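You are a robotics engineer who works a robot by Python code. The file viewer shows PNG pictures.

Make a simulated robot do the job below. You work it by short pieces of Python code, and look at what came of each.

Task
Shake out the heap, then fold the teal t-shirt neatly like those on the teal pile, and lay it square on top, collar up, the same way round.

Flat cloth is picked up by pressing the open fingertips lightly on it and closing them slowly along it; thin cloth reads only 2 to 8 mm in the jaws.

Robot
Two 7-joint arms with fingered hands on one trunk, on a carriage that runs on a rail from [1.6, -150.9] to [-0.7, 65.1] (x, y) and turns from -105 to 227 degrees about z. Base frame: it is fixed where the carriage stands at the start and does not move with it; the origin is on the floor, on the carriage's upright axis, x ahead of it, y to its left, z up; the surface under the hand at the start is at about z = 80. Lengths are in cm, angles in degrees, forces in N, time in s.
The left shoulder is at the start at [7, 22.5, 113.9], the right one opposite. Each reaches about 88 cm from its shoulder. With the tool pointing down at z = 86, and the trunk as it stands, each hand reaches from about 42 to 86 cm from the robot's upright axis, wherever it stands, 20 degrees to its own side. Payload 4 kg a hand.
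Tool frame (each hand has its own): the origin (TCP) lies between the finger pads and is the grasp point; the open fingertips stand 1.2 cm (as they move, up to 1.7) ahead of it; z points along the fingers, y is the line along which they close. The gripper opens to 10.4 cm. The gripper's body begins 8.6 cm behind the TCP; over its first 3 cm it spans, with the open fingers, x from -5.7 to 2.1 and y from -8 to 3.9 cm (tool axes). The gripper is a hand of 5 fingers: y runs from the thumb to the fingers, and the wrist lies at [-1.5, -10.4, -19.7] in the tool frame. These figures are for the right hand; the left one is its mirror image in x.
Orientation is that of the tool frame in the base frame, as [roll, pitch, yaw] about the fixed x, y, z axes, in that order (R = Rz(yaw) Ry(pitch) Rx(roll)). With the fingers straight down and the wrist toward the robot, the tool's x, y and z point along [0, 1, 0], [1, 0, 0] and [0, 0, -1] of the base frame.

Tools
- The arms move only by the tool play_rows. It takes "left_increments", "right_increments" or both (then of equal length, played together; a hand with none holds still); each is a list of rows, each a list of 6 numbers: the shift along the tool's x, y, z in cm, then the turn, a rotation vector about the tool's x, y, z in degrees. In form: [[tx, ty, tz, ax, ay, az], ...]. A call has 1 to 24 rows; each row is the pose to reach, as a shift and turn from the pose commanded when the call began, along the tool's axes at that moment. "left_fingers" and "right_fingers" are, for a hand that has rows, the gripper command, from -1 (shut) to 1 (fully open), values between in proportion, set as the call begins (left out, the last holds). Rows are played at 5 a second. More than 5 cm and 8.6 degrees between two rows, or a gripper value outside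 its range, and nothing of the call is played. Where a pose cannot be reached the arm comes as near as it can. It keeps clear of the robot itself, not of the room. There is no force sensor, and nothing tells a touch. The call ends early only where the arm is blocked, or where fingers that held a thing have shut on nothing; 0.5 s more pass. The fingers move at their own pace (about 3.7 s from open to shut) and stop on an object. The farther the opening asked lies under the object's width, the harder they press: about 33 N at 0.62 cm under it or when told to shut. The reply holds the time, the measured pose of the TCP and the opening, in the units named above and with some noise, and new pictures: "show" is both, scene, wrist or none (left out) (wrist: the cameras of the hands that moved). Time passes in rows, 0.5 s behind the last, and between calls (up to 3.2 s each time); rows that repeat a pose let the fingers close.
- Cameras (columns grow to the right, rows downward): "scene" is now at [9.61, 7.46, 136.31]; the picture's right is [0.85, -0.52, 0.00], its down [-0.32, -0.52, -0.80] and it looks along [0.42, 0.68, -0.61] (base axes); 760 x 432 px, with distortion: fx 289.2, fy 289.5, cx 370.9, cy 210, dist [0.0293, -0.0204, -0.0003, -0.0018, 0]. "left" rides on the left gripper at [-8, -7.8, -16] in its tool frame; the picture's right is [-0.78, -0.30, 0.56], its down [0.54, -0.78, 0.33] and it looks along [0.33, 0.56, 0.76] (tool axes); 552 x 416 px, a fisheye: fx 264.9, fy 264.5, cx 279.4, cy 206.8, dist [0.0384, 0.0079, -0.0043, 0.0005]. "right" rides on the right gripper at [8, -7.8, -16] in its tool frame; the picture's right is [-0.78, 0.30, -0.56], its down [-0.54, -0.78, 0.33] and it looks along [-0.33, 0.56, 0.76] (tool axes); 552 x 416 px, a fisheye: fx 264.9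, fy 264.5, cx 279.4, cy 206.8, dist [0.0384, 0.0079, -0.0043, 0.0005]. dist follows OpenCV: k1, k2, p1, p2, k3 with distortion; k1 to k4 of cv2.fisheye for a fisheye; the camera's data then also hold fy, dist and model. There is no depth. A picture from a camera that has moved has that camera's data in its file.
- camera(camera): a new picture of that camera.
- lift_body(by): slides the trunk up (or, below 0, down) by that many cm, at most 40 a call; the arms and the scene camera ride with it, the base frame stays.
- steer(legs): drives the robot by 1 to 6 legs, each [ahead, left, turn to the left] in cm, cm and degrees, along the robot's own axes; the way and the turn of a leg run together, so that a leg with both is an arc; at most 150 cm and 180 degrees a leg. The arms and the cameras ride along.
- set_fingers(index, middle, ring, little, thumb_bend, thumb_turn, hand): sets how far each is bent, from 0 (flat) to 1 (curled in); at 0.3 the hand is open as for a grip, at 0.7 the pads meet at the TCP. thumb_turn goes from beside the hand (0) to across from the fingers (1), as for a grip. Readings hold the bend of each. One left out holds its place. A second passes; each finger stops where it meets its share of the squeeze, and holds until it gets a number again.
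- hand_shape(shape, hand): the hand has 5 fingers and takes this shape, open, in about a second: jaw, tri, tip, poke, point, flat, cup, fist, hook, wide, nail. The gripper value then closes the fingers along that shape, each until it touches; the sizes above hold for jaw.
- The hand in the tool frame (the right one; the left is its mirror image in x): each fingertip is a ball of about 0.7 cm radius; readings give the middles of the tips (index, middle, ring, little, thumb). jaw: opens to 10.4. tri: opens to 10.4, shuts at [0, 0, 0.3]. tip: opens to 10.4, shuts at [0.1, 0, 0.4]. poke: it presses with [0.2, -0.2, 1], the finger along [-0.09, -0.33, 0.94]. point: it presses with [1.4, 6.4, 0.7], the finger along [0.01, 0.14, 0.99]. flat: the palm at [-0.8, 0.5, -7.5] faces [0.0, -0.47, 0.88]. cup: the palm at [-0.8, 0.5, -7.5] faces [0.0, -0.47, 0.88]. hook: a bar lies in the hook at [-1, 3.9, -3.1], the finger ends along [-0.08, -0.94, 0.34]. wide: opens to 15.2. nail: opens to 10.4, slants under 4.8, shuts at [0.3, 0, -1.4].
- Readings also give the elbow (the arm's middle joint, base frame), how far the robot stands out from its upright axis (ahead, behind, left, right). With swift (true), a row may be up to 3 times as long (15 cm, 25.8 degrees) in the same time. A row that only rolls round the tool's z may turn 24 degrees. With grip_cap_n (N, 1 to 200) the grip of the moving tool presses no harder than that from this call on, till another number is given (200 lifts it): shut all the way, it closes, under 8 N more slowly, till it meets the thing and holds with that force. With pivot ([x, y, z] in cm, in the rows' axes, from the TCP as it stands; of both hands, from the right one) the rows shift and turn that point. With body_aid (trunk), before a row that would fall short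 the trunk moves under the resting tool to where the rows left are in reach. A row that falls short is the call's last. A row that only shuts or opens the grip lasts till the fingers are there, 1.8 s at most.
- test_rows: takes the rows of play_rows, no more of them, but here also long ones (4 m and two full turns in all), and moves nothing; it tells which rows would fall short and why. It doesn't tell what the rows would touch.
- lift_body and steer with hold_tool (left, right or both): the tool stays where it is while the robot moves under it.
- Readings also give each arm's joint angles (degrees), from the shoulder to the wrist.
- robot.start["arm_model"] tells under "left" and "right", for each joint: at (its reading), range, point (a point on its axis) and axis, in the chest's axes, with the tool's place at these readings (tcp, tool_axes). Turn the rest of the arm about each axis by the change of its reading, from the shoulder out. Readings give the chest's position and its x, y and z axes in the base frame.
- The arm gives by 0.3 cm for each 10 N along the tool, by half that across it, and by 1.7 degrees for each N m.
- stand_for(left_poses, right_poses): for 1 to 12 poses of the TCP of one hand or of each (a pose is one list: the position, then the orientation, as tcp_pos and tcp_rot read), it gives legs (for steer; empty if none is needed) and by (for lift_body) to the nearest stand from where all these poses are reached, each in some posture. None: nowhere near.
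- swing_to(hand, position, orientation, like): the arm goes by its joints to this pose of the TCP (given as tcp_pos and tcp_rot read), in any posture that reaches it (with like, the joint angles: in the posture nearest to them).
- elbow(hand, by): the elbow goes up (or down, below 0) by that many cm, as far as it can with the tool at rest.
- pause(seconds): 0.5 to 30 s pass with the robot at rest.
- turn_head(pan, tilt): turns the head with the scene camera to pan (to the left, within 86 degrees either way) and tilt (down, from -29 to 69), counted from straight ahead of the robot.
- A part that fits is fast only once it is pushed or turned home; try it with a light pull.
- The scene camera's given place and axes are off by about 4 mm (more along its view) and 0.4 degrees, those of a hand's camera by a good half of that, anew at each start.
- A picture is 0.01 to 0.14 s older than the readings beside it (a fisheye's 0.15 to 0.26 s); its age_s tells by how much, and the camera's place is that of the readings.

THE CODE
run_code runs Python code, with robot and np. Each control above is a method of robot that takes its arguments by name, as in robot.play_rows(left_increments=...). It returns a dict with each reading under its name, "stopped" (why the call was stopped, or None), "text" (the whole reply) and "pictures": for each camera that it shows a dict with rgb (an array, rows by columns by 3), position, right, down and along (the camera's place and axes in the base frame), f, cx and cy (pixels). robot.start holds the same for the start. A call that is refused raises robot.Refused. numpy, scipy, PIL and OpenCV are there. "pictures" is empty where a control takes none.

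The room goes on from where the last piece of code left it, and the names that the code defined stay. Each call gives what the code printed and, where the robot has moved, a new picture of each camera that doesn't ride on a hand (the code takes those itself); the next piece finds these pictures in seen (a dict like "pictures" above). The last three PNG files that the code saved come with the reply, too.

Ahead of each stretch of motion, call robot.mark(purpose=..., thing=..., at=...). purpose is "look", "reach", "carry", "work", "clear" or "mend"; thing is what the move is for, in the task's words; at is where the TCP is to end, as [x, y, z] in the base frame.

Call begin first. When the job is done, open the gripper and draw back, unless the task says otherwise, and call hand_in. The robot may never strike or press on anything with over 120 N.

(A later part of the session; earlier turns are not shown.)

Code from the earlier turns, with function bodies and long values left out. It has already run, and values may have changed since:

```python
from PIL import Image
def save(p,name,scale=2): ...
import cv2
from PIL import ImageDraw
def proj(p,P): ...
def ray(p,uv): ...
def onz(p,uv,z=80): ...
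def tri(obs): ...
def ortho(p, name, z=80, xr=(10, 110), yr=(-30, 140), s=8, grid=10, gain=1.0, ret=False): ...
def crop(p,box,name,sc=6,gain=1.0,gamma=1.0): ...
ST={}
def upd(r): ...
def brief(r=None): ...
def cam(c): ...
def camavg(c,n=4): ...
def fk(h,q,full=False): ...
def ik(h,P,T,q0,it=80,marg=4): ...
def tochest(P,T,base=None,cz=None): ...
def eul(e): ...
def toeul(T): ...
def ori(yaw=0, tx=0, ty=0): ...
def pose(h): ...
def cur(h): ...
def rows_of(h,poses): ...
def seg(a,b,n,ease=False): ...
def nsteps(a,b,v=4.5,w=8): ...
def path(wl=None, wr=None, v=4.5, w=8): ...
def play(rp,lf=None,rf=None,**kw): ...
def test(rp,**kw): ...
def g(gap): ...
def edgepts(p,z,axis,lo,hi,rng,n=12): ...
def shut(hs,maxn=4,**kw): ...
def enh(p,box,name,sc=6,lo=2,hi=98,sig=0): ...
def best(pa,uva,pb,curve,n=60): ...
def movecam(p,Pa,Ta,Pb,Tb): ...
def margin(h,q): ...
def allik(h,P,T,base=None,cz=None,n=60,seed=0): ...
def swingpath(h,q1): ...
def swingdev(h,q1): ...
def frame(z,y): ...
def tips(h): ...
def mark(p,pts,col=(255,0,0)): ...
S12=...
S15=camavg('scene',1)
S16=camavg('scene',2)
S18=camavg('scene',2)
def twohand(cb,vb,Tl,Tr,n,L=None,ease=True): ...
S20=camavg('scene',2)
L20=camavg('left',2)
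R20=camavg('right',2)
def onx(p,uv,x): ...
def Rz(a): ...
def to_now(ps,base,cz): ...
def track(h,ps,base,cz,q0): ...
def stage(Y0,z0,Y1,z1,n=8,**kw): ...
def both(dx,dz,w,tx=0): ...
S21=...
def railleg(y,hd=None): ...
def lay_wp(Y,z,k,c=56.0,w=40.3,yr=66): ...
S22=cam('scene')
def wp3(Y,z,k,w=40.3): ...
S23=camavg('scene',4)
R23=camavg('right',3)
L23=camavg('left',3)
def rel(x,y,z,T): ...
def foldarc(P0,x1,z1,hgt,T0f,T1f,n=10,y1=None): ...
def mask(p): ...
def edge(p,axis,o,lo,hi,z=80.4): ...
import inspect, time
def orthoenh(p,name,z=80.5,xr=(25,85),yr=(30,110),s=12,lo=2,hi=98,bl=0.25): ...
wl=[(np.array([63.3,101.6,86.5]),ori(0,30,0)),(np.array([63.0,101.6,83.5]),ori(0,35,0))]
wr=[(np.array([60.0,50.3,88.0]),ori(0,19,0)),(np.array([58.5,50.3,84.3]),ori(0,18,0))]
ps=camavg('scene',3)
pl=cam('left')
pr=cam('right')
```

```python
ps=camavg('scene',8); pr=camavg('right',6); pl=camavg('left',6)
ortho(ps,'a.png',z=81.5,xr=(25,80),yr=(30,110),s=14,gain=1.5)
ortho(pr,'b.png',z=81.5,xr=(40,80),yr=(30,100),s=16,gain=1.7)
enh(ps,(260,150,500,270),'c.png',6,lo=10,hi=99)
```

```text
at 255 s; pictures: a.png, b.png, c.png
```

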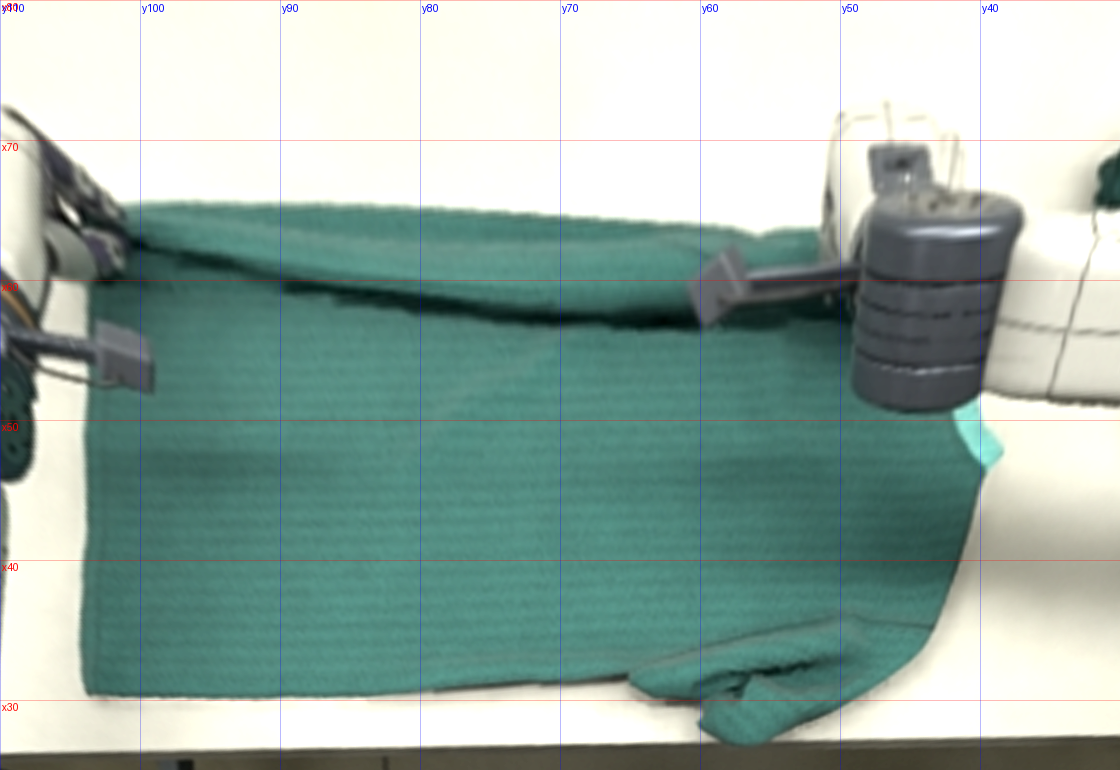

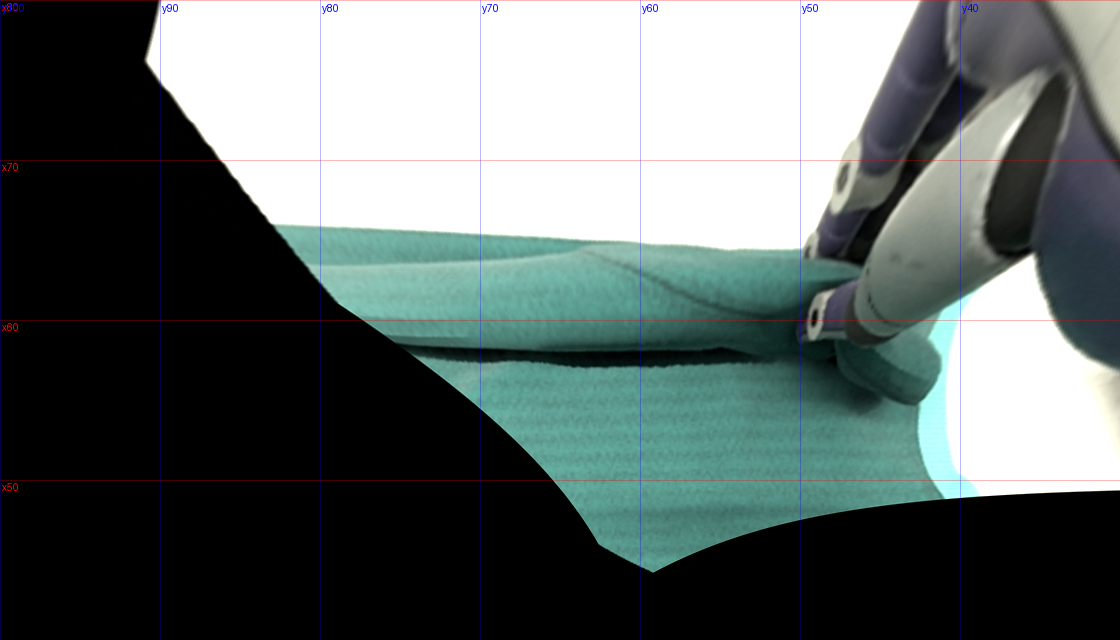

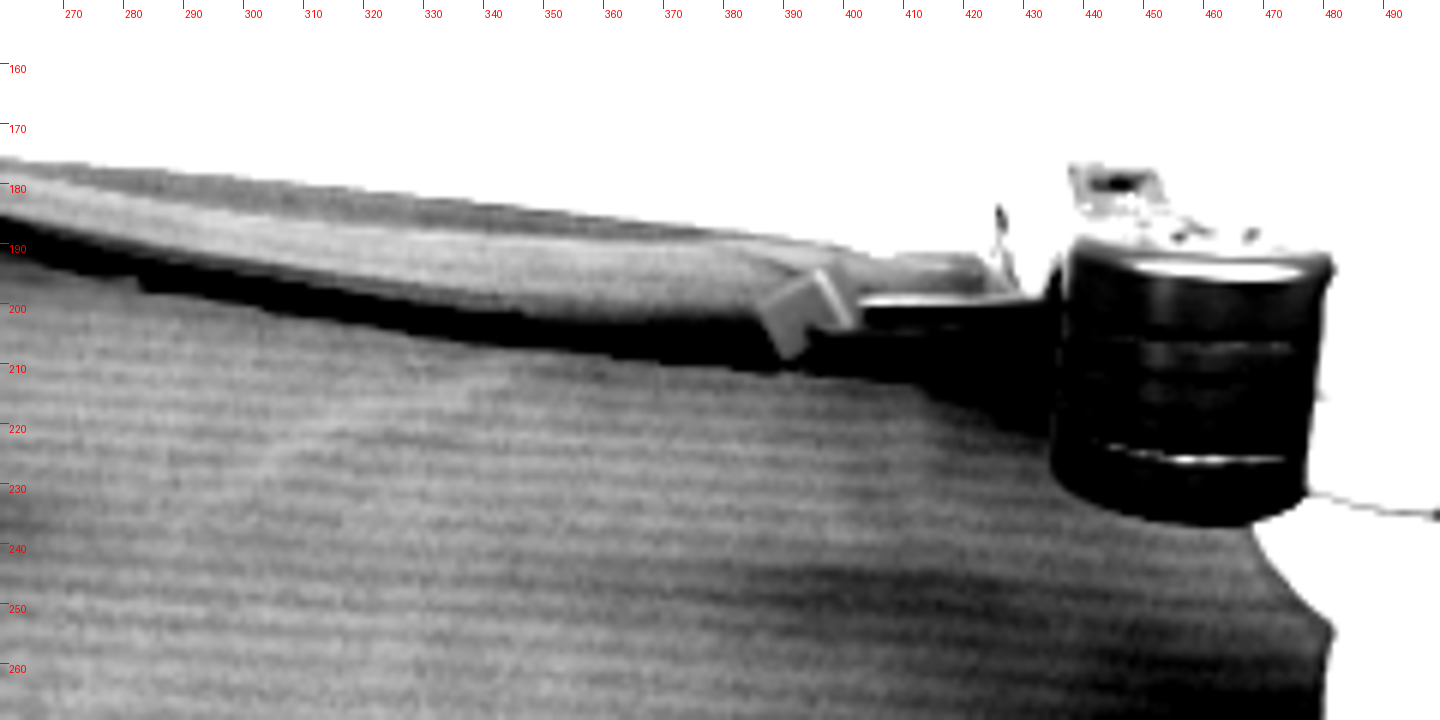

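```python
robot.mark(purpose='work',thing='peel the far side over to free the tucked sleeve',at=[50,52.8,85])
wl=[(np.array([62.0,102.0,84.5]),ori(0,35,0)),(np.array([60.3,102.7,84.0]),ori(0,35,0))]
wr=[(np.array([55.5,51.2,86.5]),ori(0,14,0)),(np.array([50.0,52.8,85.5]),ori(0,10,0))]
rp=path(wl,wr,v=1.8,w=5); r=test(rp)
if 'every row' in r['text']: play(rp); brief()
for h in('left','right'): print(h,ST[h+'_fingertips'],ST[h+'_bend'])
ps=camavg('scene',4); pl=cam('left'); pr=cam('right')
crop(ps,(190,130,530,280),'s.png',4.5,gain=1.4); save(pl,'l.png'); save(pr,'r.png')
```

```text
every row is in reach
left fingertips at the last pose, as now bent (base frame): [[61.1, 102.0, 83.9], [60.8, 103.8, 83.7], [60.3, 105.4, 84.0], [59.8, 106.8, 85.1], [59.9, 102.4, 83.2]]
right fingertips at the last pose, as now bent (base frame): [[50.8, 53.4, 85.1], [50.5, 51.6, 84.9], [50.0, 50.0, 85.5], [50.0, 48.4, 86.7], [49.1, 52.8, 84.9]]
t 257.4 stopped None base [-0.22, 59.41, -0.3] chest [-0.62, 59.29, 113.88]
  left [60.28, 102.71, 83.91] [145.2, -0.1, 89.9] gap 0.0 q [0.0, 51.9, -2.5, 100.7, 28.4, -24.9, 24.8] elb [8.7, 108.5, 92.8]
  right [50.01, 52.7, 85.45] [170.3, 0.0, 89.7] gap 0.0 q [75.7, 33.6, -95.8, 122.8, -154.2, 87.0, -86.2] elb [34.59, 19.4, 106.4]
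left [[-0.71, 0.65, 0.53], [1.15, 0.25, 0.48], [2.84, 0.02, -0.05], [4.24, 0.18, -1.19], [-0.25, -0.83, 0.49]] [0.67, 0.7, 0.72, 0.72, 0.71, 1.0]
right [[0.75, 0.64, 0.46], [-1.06, 0.41, 0.56], [-2.76, 0.04, -0.01], [-4.33, 0.25, -1.2], [0.13, -1.03, 0.43]] [0.65, 0.7, 0.72, 0.72, 0.71, 1.0]
at 257 s; pictures: scene, s.png, l.png, r.png
```

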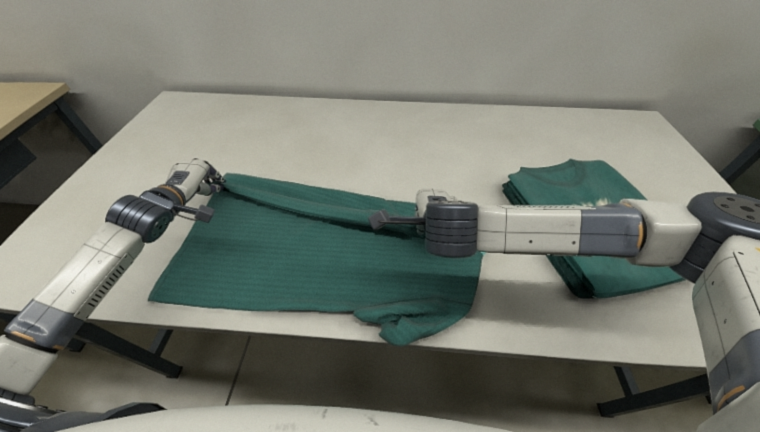

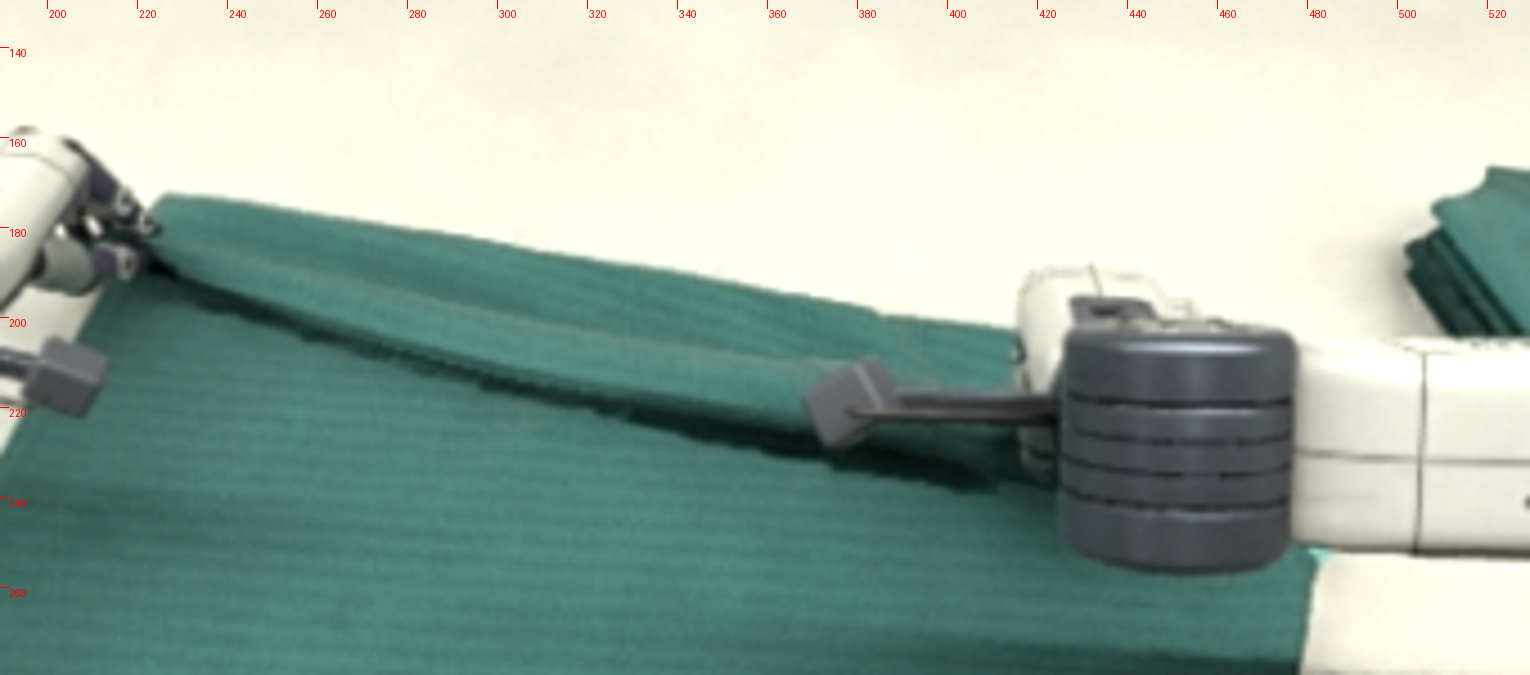

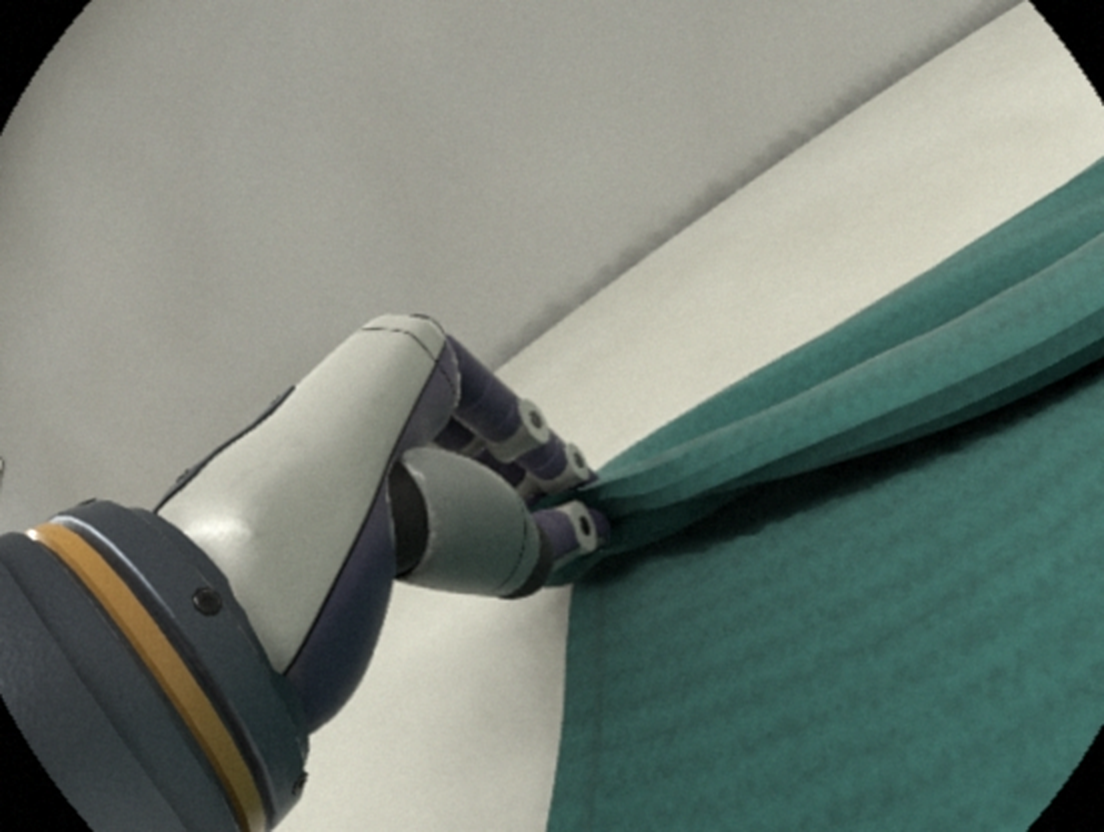

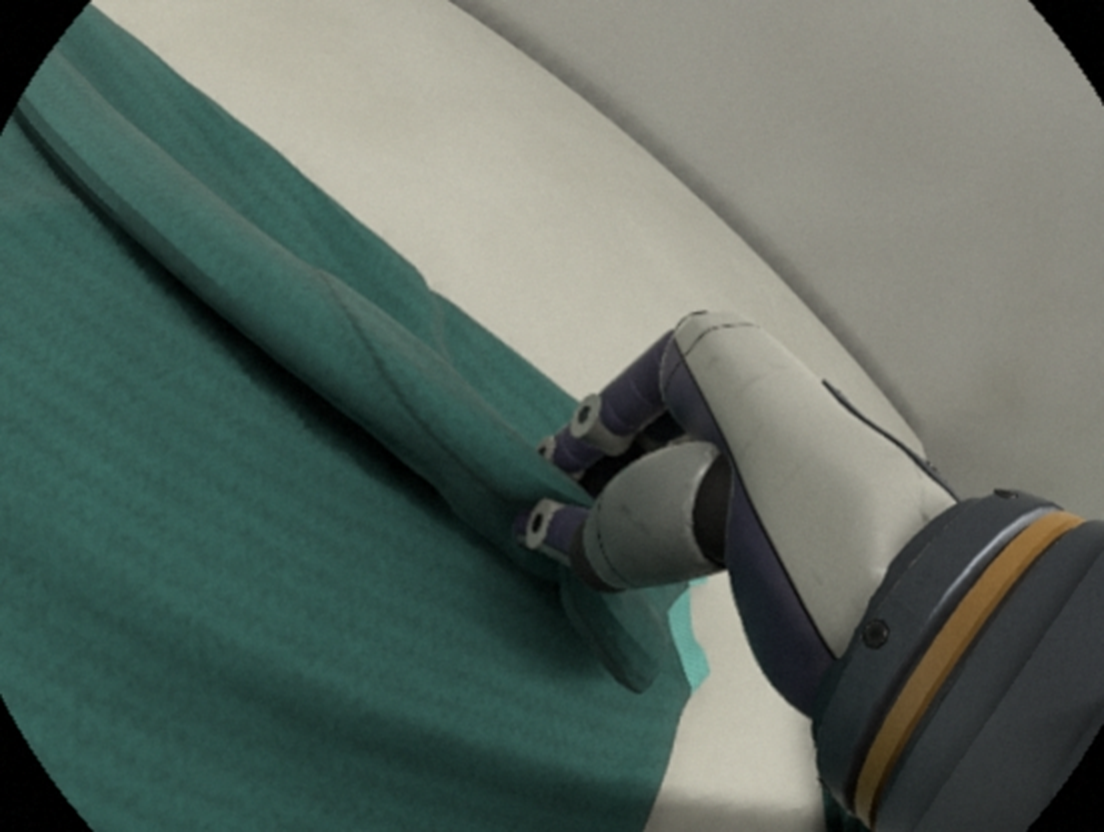

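```python
ps=camavg('scene',8); pr=camavg('right',8)
ortho(pr,'b.png',z=81.5,xr=(35,75),yr=(30,95),s=18,gain=1.7)
enh(pr,(100,50,380,370),'c.png',4,lo=10,hi=99.5,sig=4)
enh(ps,(300,170,440,250),'a.png',10,lo=20,hi=99,sig=3)
```

```text
at 257 s; pictures: b.png, c.png, a.png
```

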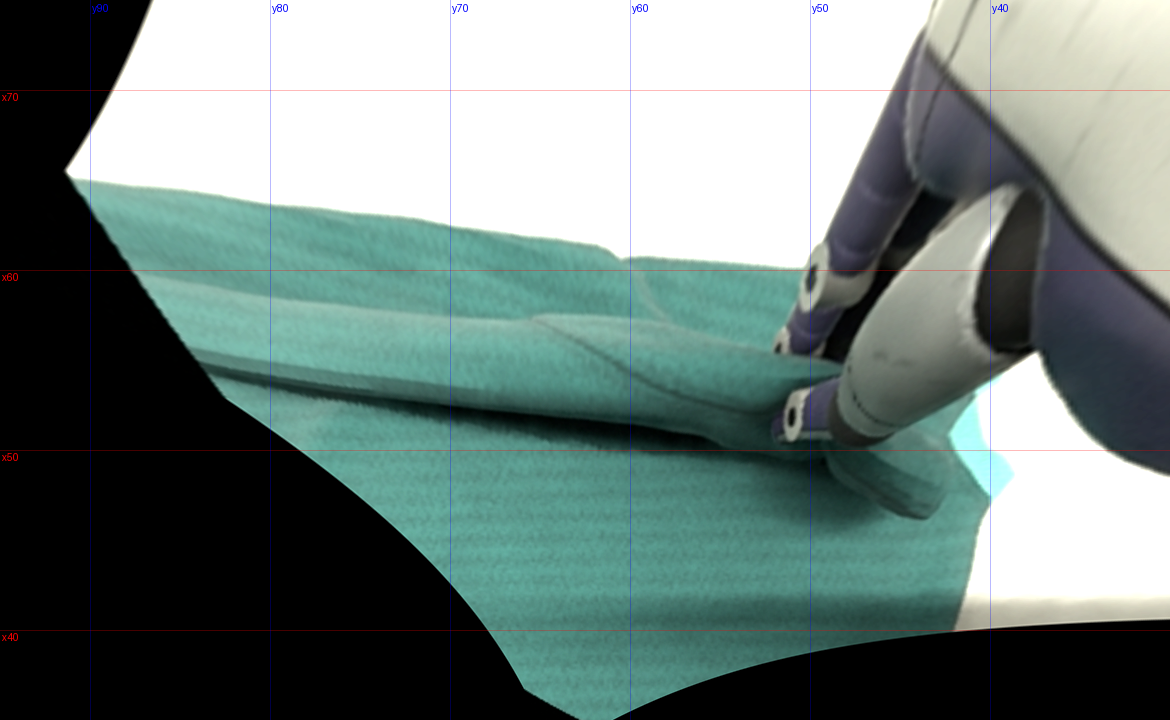

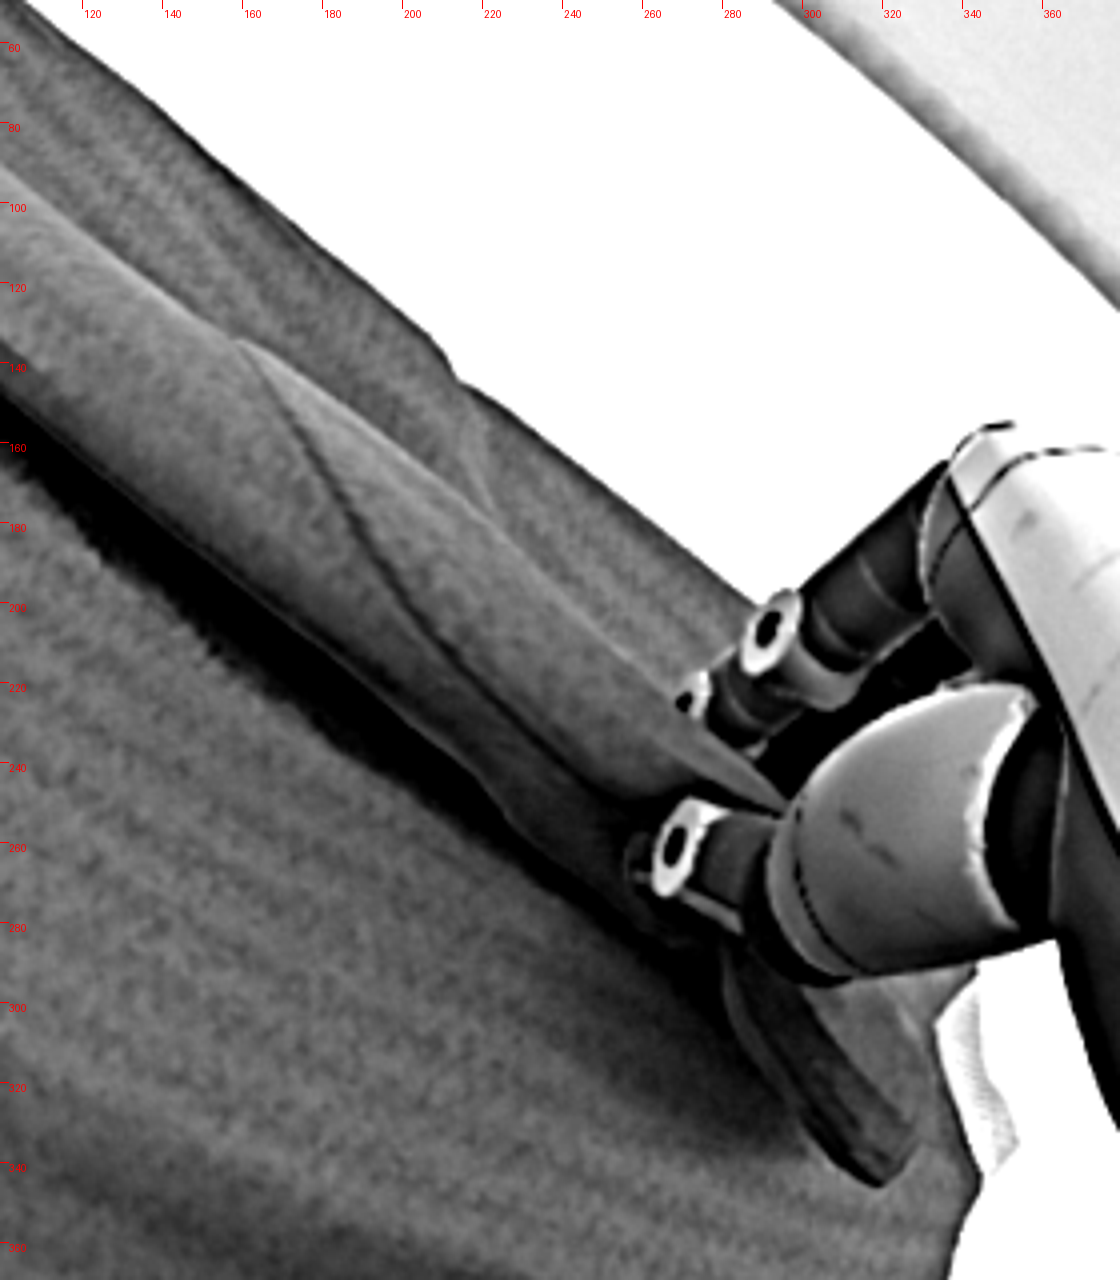

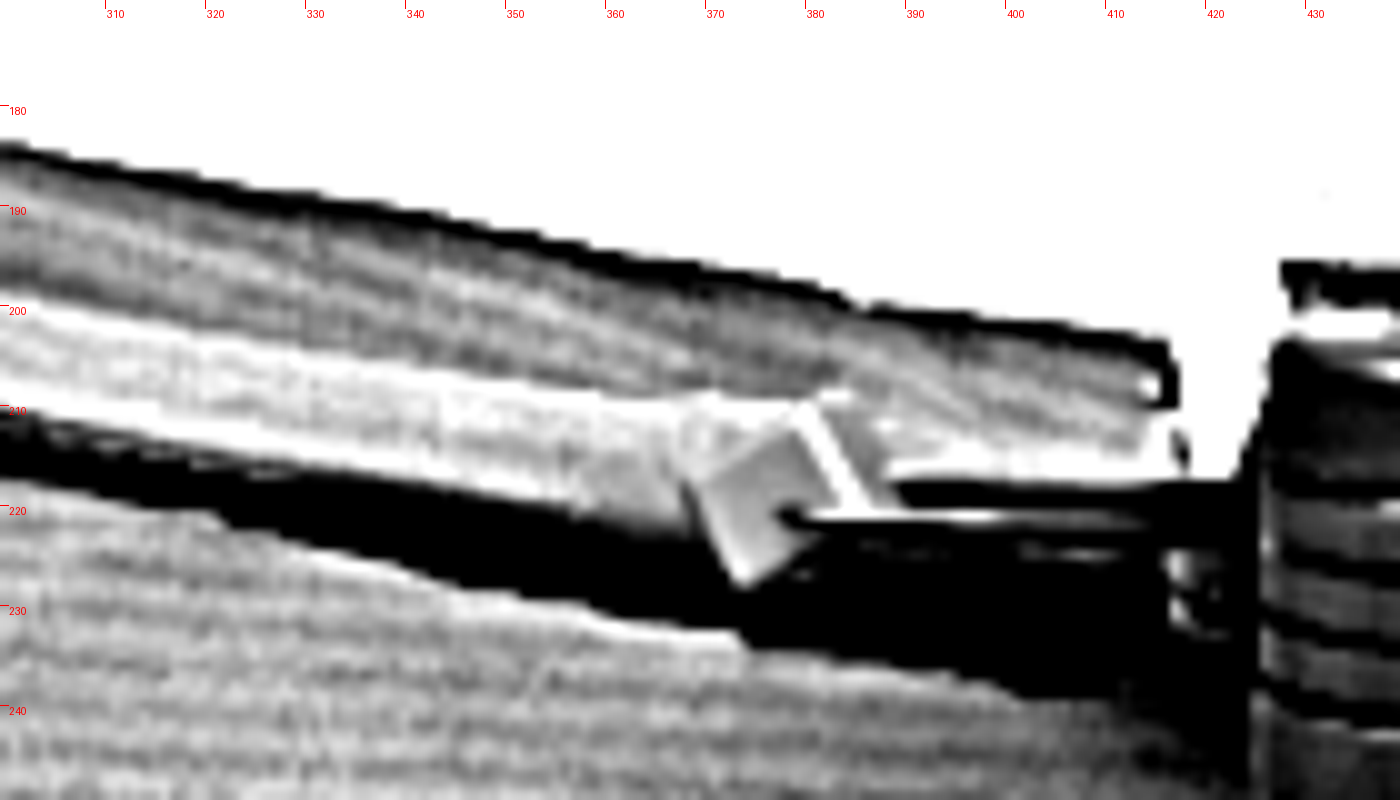

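```python
import os,glob
print(os.getcwd()); 
for f in sorted(glob.glob('*.png'),key=os.path.getmtime): print(f,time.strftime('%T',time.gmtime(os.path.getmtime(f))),Image.open(f).size)
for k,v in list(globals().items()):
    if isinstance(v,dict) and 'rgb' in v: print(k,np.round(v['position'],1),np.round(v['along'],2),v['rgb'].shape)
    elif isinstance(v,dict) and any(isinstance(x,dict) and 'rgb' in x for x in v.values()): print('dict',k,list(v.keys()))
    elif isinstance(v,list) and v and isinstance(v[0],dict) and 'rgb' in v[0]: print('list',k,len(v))
```

```text
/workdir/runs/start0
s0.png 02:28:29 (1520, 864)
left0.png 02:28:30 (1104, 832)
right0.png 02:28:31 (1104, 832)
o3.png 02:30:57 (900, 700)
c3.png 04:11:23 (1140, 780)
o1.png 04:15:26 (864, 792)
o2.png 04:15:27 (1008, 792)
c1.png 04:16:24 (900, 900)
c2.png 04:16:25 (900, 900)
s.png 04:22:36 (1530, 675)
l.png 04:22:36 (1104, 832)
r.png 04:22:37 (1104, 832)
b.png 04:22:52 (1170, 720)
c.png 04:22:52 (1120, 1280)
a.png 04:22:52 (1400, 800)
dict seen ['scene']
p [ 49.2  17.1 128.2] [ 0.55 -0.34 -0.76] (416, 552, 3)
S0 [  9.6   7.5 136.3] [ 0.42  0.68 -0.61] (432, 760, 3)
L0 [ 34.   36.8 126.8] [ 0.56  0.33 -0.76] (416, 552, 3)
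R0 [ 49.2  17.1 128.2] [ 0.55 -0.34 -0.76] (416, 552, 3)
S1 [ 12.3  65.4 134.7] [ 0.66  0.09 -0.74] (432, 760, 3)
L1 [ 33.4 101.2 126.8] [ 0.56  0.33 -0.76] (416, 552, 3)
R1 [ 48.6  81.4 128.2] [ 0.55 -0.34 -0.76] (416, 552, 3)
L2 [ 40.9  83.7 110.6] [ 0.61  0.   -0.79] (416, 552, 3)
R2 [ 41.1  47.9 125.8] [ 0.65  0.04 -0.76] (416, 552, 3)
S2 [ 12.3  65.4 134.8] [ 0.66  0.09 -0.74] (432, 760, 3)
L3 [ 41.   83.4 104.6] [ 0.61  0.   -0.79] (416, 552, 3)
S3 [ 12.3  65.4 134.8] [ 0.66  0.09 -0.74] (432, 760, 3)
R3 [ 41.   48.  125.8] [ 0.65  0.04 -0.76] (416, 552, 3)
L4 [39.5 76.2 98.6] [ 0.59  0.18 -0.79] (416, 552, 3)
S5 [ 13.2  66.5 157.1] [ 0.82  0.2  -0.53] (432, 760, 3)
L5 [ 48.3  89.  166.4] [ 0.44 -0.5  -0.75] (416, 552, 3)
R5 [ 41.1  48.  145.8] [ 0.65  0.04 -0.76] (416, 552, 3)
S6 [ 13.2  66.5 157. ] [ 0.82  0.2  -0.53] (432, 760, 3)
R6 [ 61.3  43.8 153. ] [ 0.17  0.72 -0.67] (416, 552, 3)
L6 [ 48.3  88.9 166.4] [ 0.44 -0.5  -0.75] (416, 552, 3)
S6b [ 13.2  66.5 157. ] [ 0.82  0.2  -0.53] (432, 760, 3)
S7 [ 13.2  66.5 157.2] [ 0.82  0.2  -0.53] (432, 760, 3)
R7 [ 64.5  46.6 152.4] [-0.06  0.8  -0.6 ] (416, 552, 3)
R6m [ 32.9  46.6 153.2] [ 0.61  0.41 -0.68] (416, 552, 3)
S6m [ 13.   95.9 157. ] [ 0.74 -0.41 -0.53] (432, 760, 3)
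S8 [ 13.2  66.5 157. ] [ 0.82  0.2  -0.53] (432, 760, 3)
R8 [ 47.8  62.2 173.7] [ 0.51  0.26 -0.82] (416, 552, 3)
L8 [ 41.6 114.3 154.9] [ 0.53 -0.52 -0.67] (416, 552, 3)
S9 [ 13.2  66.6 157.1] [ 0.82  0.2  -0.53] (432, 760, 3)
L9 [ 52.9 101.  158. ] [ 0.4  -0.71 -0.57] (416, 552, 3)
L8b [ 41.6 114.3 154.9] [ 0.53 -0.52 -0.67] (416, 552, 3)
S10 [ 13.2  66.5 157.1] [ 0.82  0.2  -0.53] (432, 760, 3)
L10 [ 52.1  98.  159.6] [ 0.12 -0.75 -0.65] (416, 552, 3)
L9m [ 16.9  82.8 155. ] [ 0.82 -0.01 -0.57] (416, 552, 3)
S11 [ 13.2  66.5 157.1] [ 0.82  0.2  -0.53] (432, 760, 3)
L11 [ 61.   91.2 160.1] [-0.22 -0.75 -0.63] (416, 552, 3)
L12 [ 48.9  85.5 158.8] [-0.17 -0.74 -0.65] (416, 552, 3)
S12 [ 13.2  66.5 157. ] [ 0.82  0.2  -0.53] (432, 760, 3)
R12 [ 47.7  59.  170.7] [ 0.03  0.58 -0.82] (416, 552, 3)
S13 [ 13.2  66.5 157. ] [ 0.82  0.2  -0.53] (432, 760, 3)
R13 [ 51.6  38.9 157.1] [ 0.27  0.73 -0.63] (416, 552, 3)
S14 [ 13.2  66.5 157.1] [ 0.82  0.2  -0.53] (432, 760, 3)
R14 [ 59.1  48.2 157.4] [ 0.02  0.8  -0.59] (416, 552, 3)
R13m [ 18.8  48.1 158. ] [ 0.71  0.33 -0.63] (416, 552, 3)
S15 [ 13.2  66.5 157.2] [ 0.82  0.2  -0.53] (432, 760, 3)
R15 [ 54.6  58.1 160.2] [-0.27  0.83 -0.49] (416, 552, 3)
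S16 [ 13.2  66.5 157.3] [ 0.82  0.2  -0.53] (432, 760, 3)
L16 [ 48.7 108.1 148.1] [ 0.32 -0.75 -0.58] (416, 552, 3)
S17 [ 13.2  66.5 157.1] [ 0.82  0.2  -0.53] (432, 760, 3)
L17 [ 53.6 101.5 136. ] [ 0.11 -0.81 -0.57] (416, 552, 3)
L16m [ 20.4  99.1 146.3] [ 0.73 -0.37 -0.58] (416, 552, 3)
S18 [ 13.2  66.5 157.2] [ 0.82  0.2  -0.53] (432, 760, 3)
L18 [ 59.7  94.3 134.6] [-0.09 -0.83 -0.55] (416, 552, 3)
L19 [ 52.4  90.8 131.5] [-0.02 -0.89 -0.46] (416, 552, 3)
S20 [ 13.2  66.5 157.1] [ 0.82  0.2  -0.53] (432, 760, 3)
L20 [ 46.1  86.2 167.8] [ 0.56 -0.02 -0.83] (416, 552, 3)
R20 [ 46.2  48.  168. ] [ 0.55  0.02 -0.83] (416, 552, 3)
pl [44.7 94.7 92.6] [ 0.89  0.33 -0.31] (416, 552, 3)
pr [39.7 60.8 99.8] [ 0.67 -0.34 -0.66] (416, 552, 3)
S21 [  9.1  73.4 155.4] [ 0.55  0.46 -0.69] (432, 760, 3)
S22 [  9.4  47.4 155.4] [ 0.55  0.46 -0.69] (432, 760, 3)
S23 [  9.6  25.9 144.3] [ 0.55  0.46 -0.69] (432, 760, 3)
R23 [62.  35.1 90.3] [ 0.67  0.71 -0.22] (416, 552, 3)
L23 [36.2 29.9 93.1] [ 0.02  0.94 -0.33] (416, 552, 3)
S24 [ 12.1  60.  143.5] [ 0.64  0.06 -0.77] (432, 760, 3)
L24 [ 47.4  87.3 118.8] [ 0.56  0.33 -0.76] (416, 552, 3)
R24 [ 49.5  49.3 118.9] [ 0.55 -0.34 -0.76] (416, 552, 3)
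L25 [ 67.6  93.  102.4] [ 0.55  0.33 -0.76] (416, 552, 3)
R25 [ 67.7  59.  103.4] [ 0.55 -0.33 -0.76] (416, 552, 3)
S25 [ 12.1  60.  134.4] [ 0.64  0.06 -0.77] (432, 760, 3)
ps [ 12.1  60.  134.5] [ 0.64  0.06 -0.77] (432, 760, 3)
at 257 s; pictures: none, as the robot has not moved
```

```python
def tile(ps_,name,w=760,gain=1.3):
    ims=[Image.fromarray(np.clip(p['rgb'].astype(float)*gain,0,255).astype(np.uint8)) for p in ps_]
    ims=[i.resize((w,int(i.height*w/i.width)),Image.BICUBIC) for i in ims]
    H=max(i.height for i in ims); rows=(len(ims)+1)//2
    O=Image.new('RGB',(2*w,H*rows))
    for k,i in enumerate(ims): O.paste(i,((k%2)*w,(k//2)*H))
    O.save(name)
tile([S20,S21,S22,S23],'a.png'); tile([L20,R20,L23,R23],'b.png'); tile([S12,S15,S16,S18],'c.png')
```

```text
at 257 s; pictures: a.png, b.png, c.png
```

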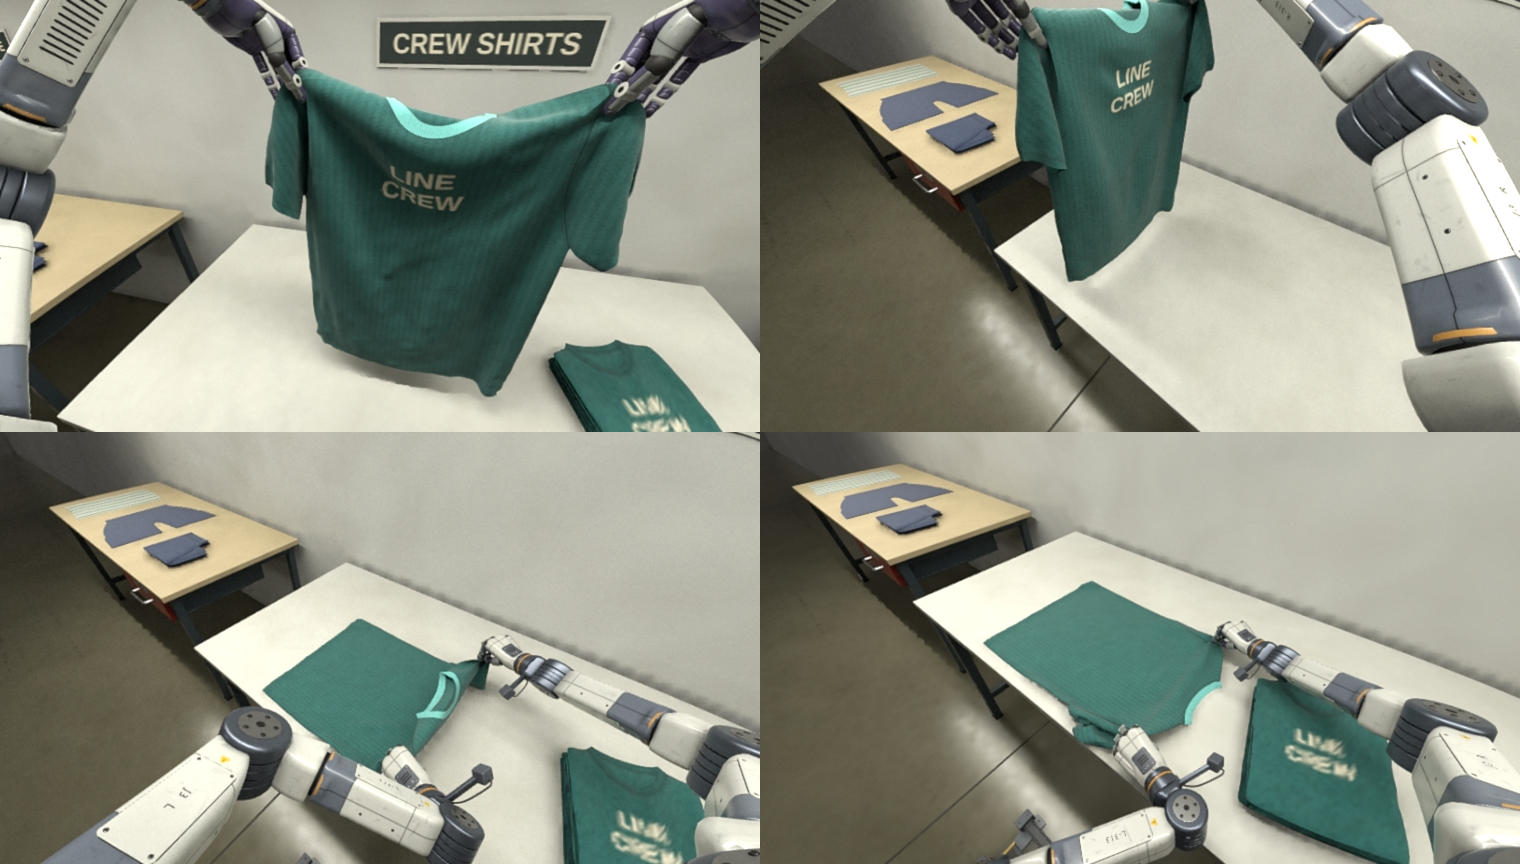

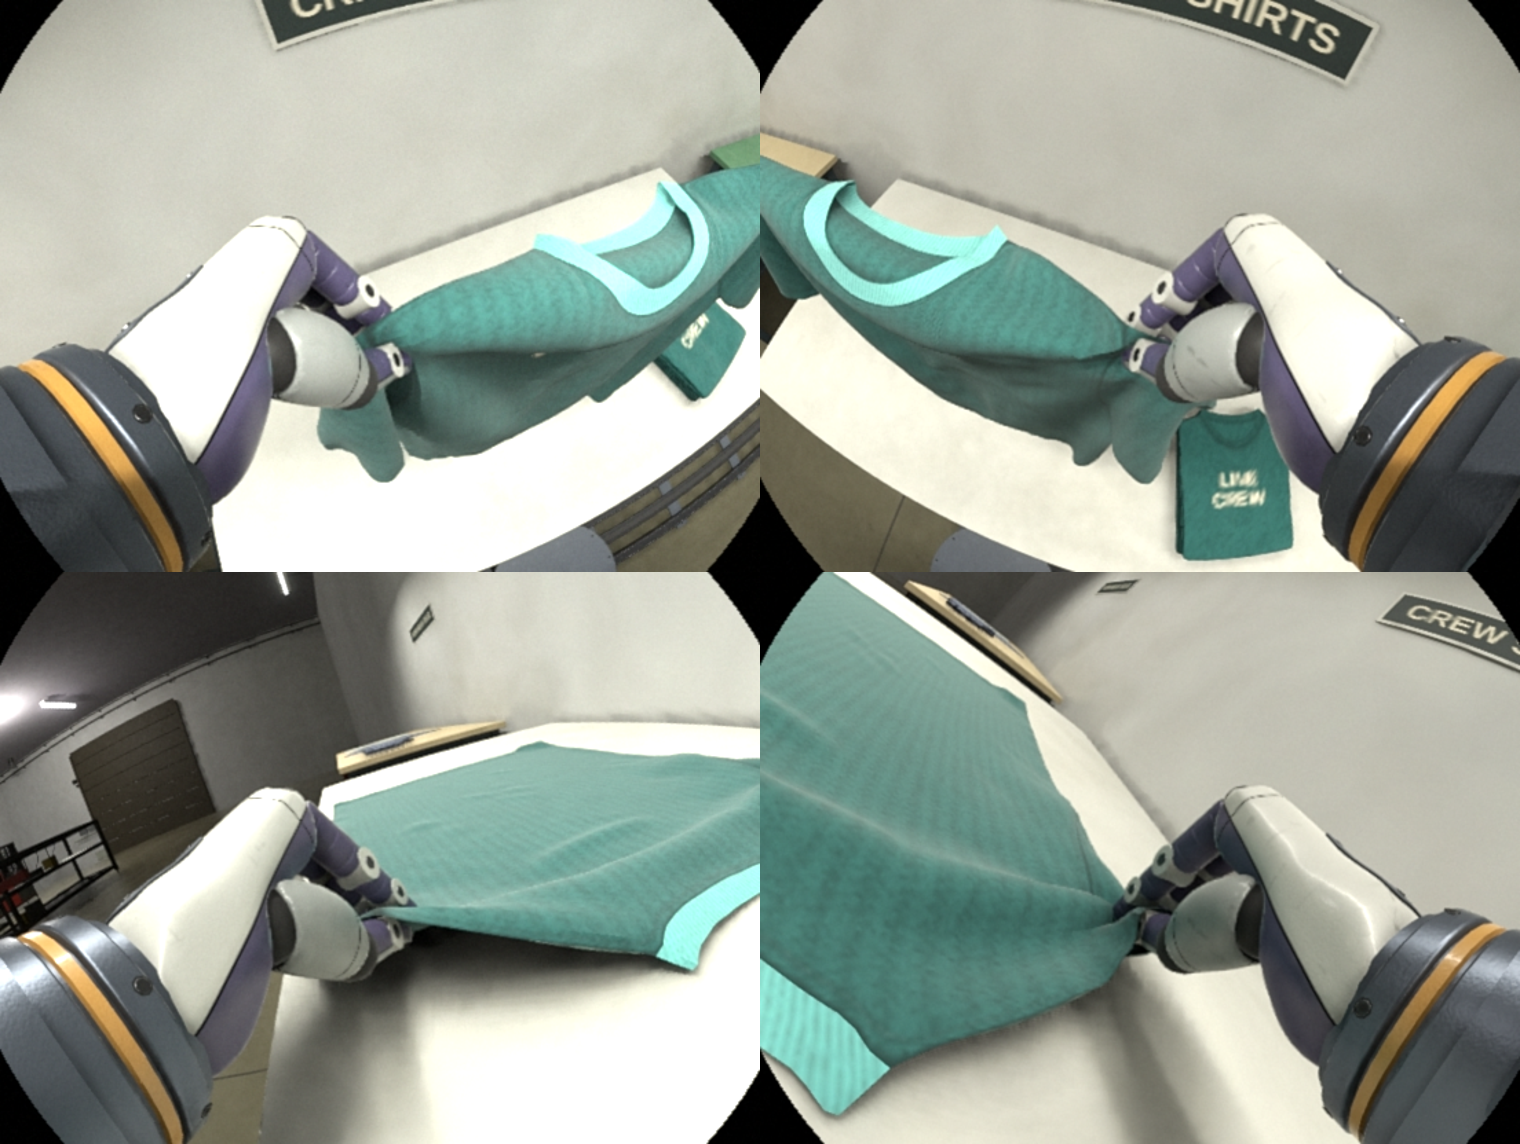

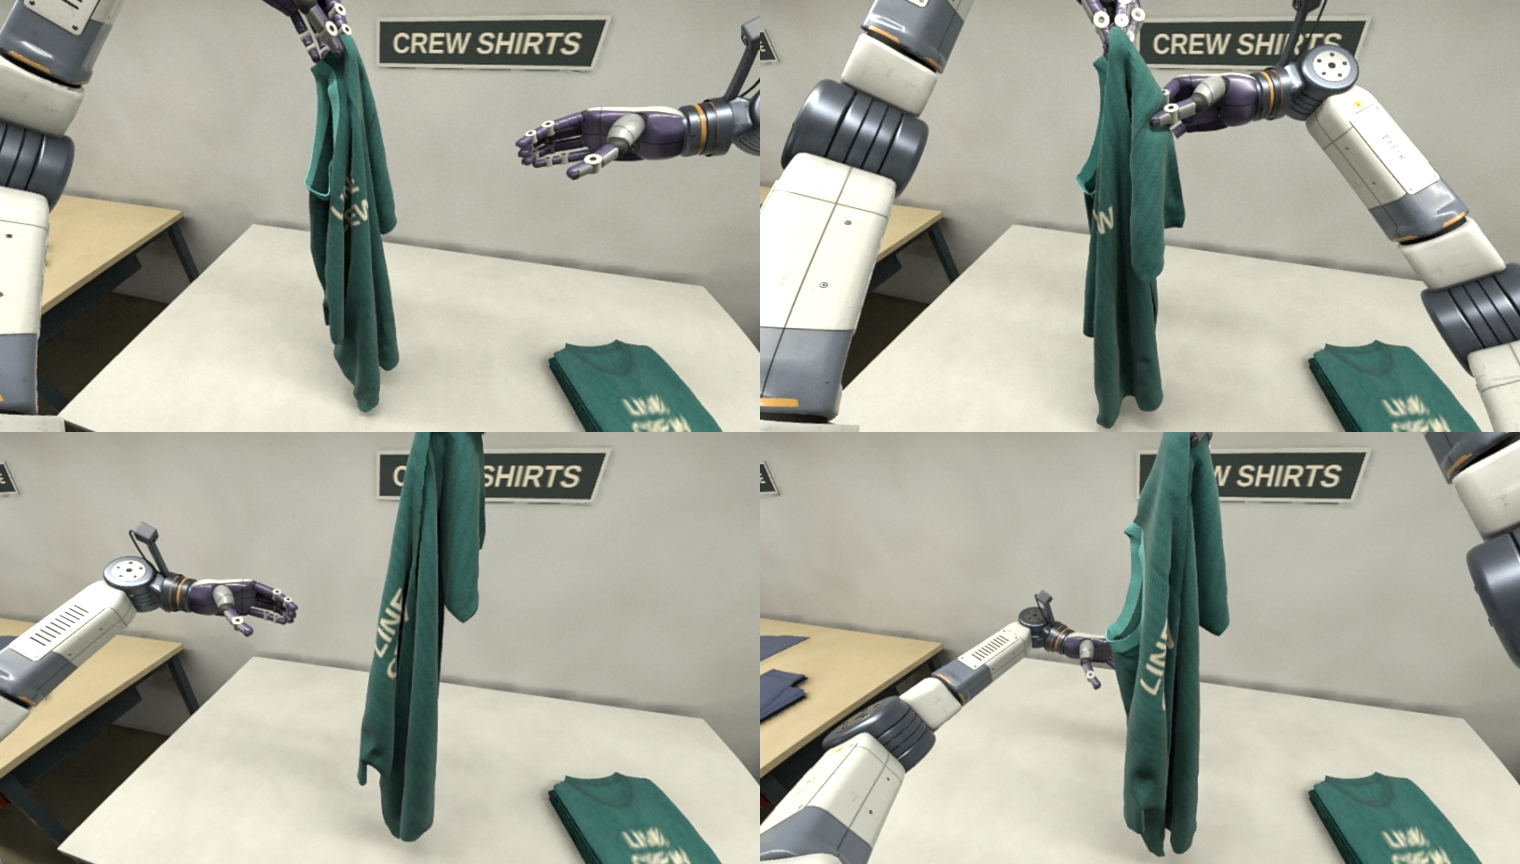

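```python
robot.mark(purpose='reach',thing='cuff of the far sleeve',at=[58,56,92])
rp=path(None,[(np.array([49.6,52.9,84.0]),ori(0,10,0))],v=0.8)
rp['right']+= [rp['right'][-1]]*2
play(rp,rf=g(3.4))
rp=path(None,[(np.array([49.3,52.9,88.0]),ori(0,6,0)),(np.array([53,54,92.0]),ori(0,2,0)),(np.array([59,54,92.5]),ori(0,0,0))],v=2.5,w=5); r=test(rp)
if 'every row' in r['text']: play(rp); brief()
ps=camavg('scene',4); pr=camavg('right',4); R26=pr
crop(ps,(190,130,530,280),'s.png',4.5,gain=1.4); ortho(pr,'b.png',z=81.5,xr=(35,75),yr=(30,95),s=18,gain=1.7); save(pr,'r.png')
```

```text
every row is in reach
right fingertips at the last pose, as now bent (base frame): [[61.5, 54.5, 92.0], [61.4, 52.8, 92.0], [61.4, 51.2, 92.4], [61.6, 49.6, 93.6], [56.4, 53.9, 92.1]]
t 260.4 stopped None base [-0.22, 59.41, -0.3] chest [-0.63, 59.29, 113.88]
  left [60.29, 102.68, 83.91] [145.2, -0.1, 89.9] gap 0.0 q [0.0, 51.9, -2.5, 100.7, 28.4, -25.0, 24.8] elb [8.7, 108.4, 92.8]
  right [59.02, 53.91, 92.51] [-179.7, -0.1, 90.0] gap 3.51 q [84.8, 27.7, -86.2, 100.6, -129.3, 81.2, -105.6] elb [37.0, 22.5, 111.2]
at 260 s; pictures: scene, s.png, b.png, r.png
```

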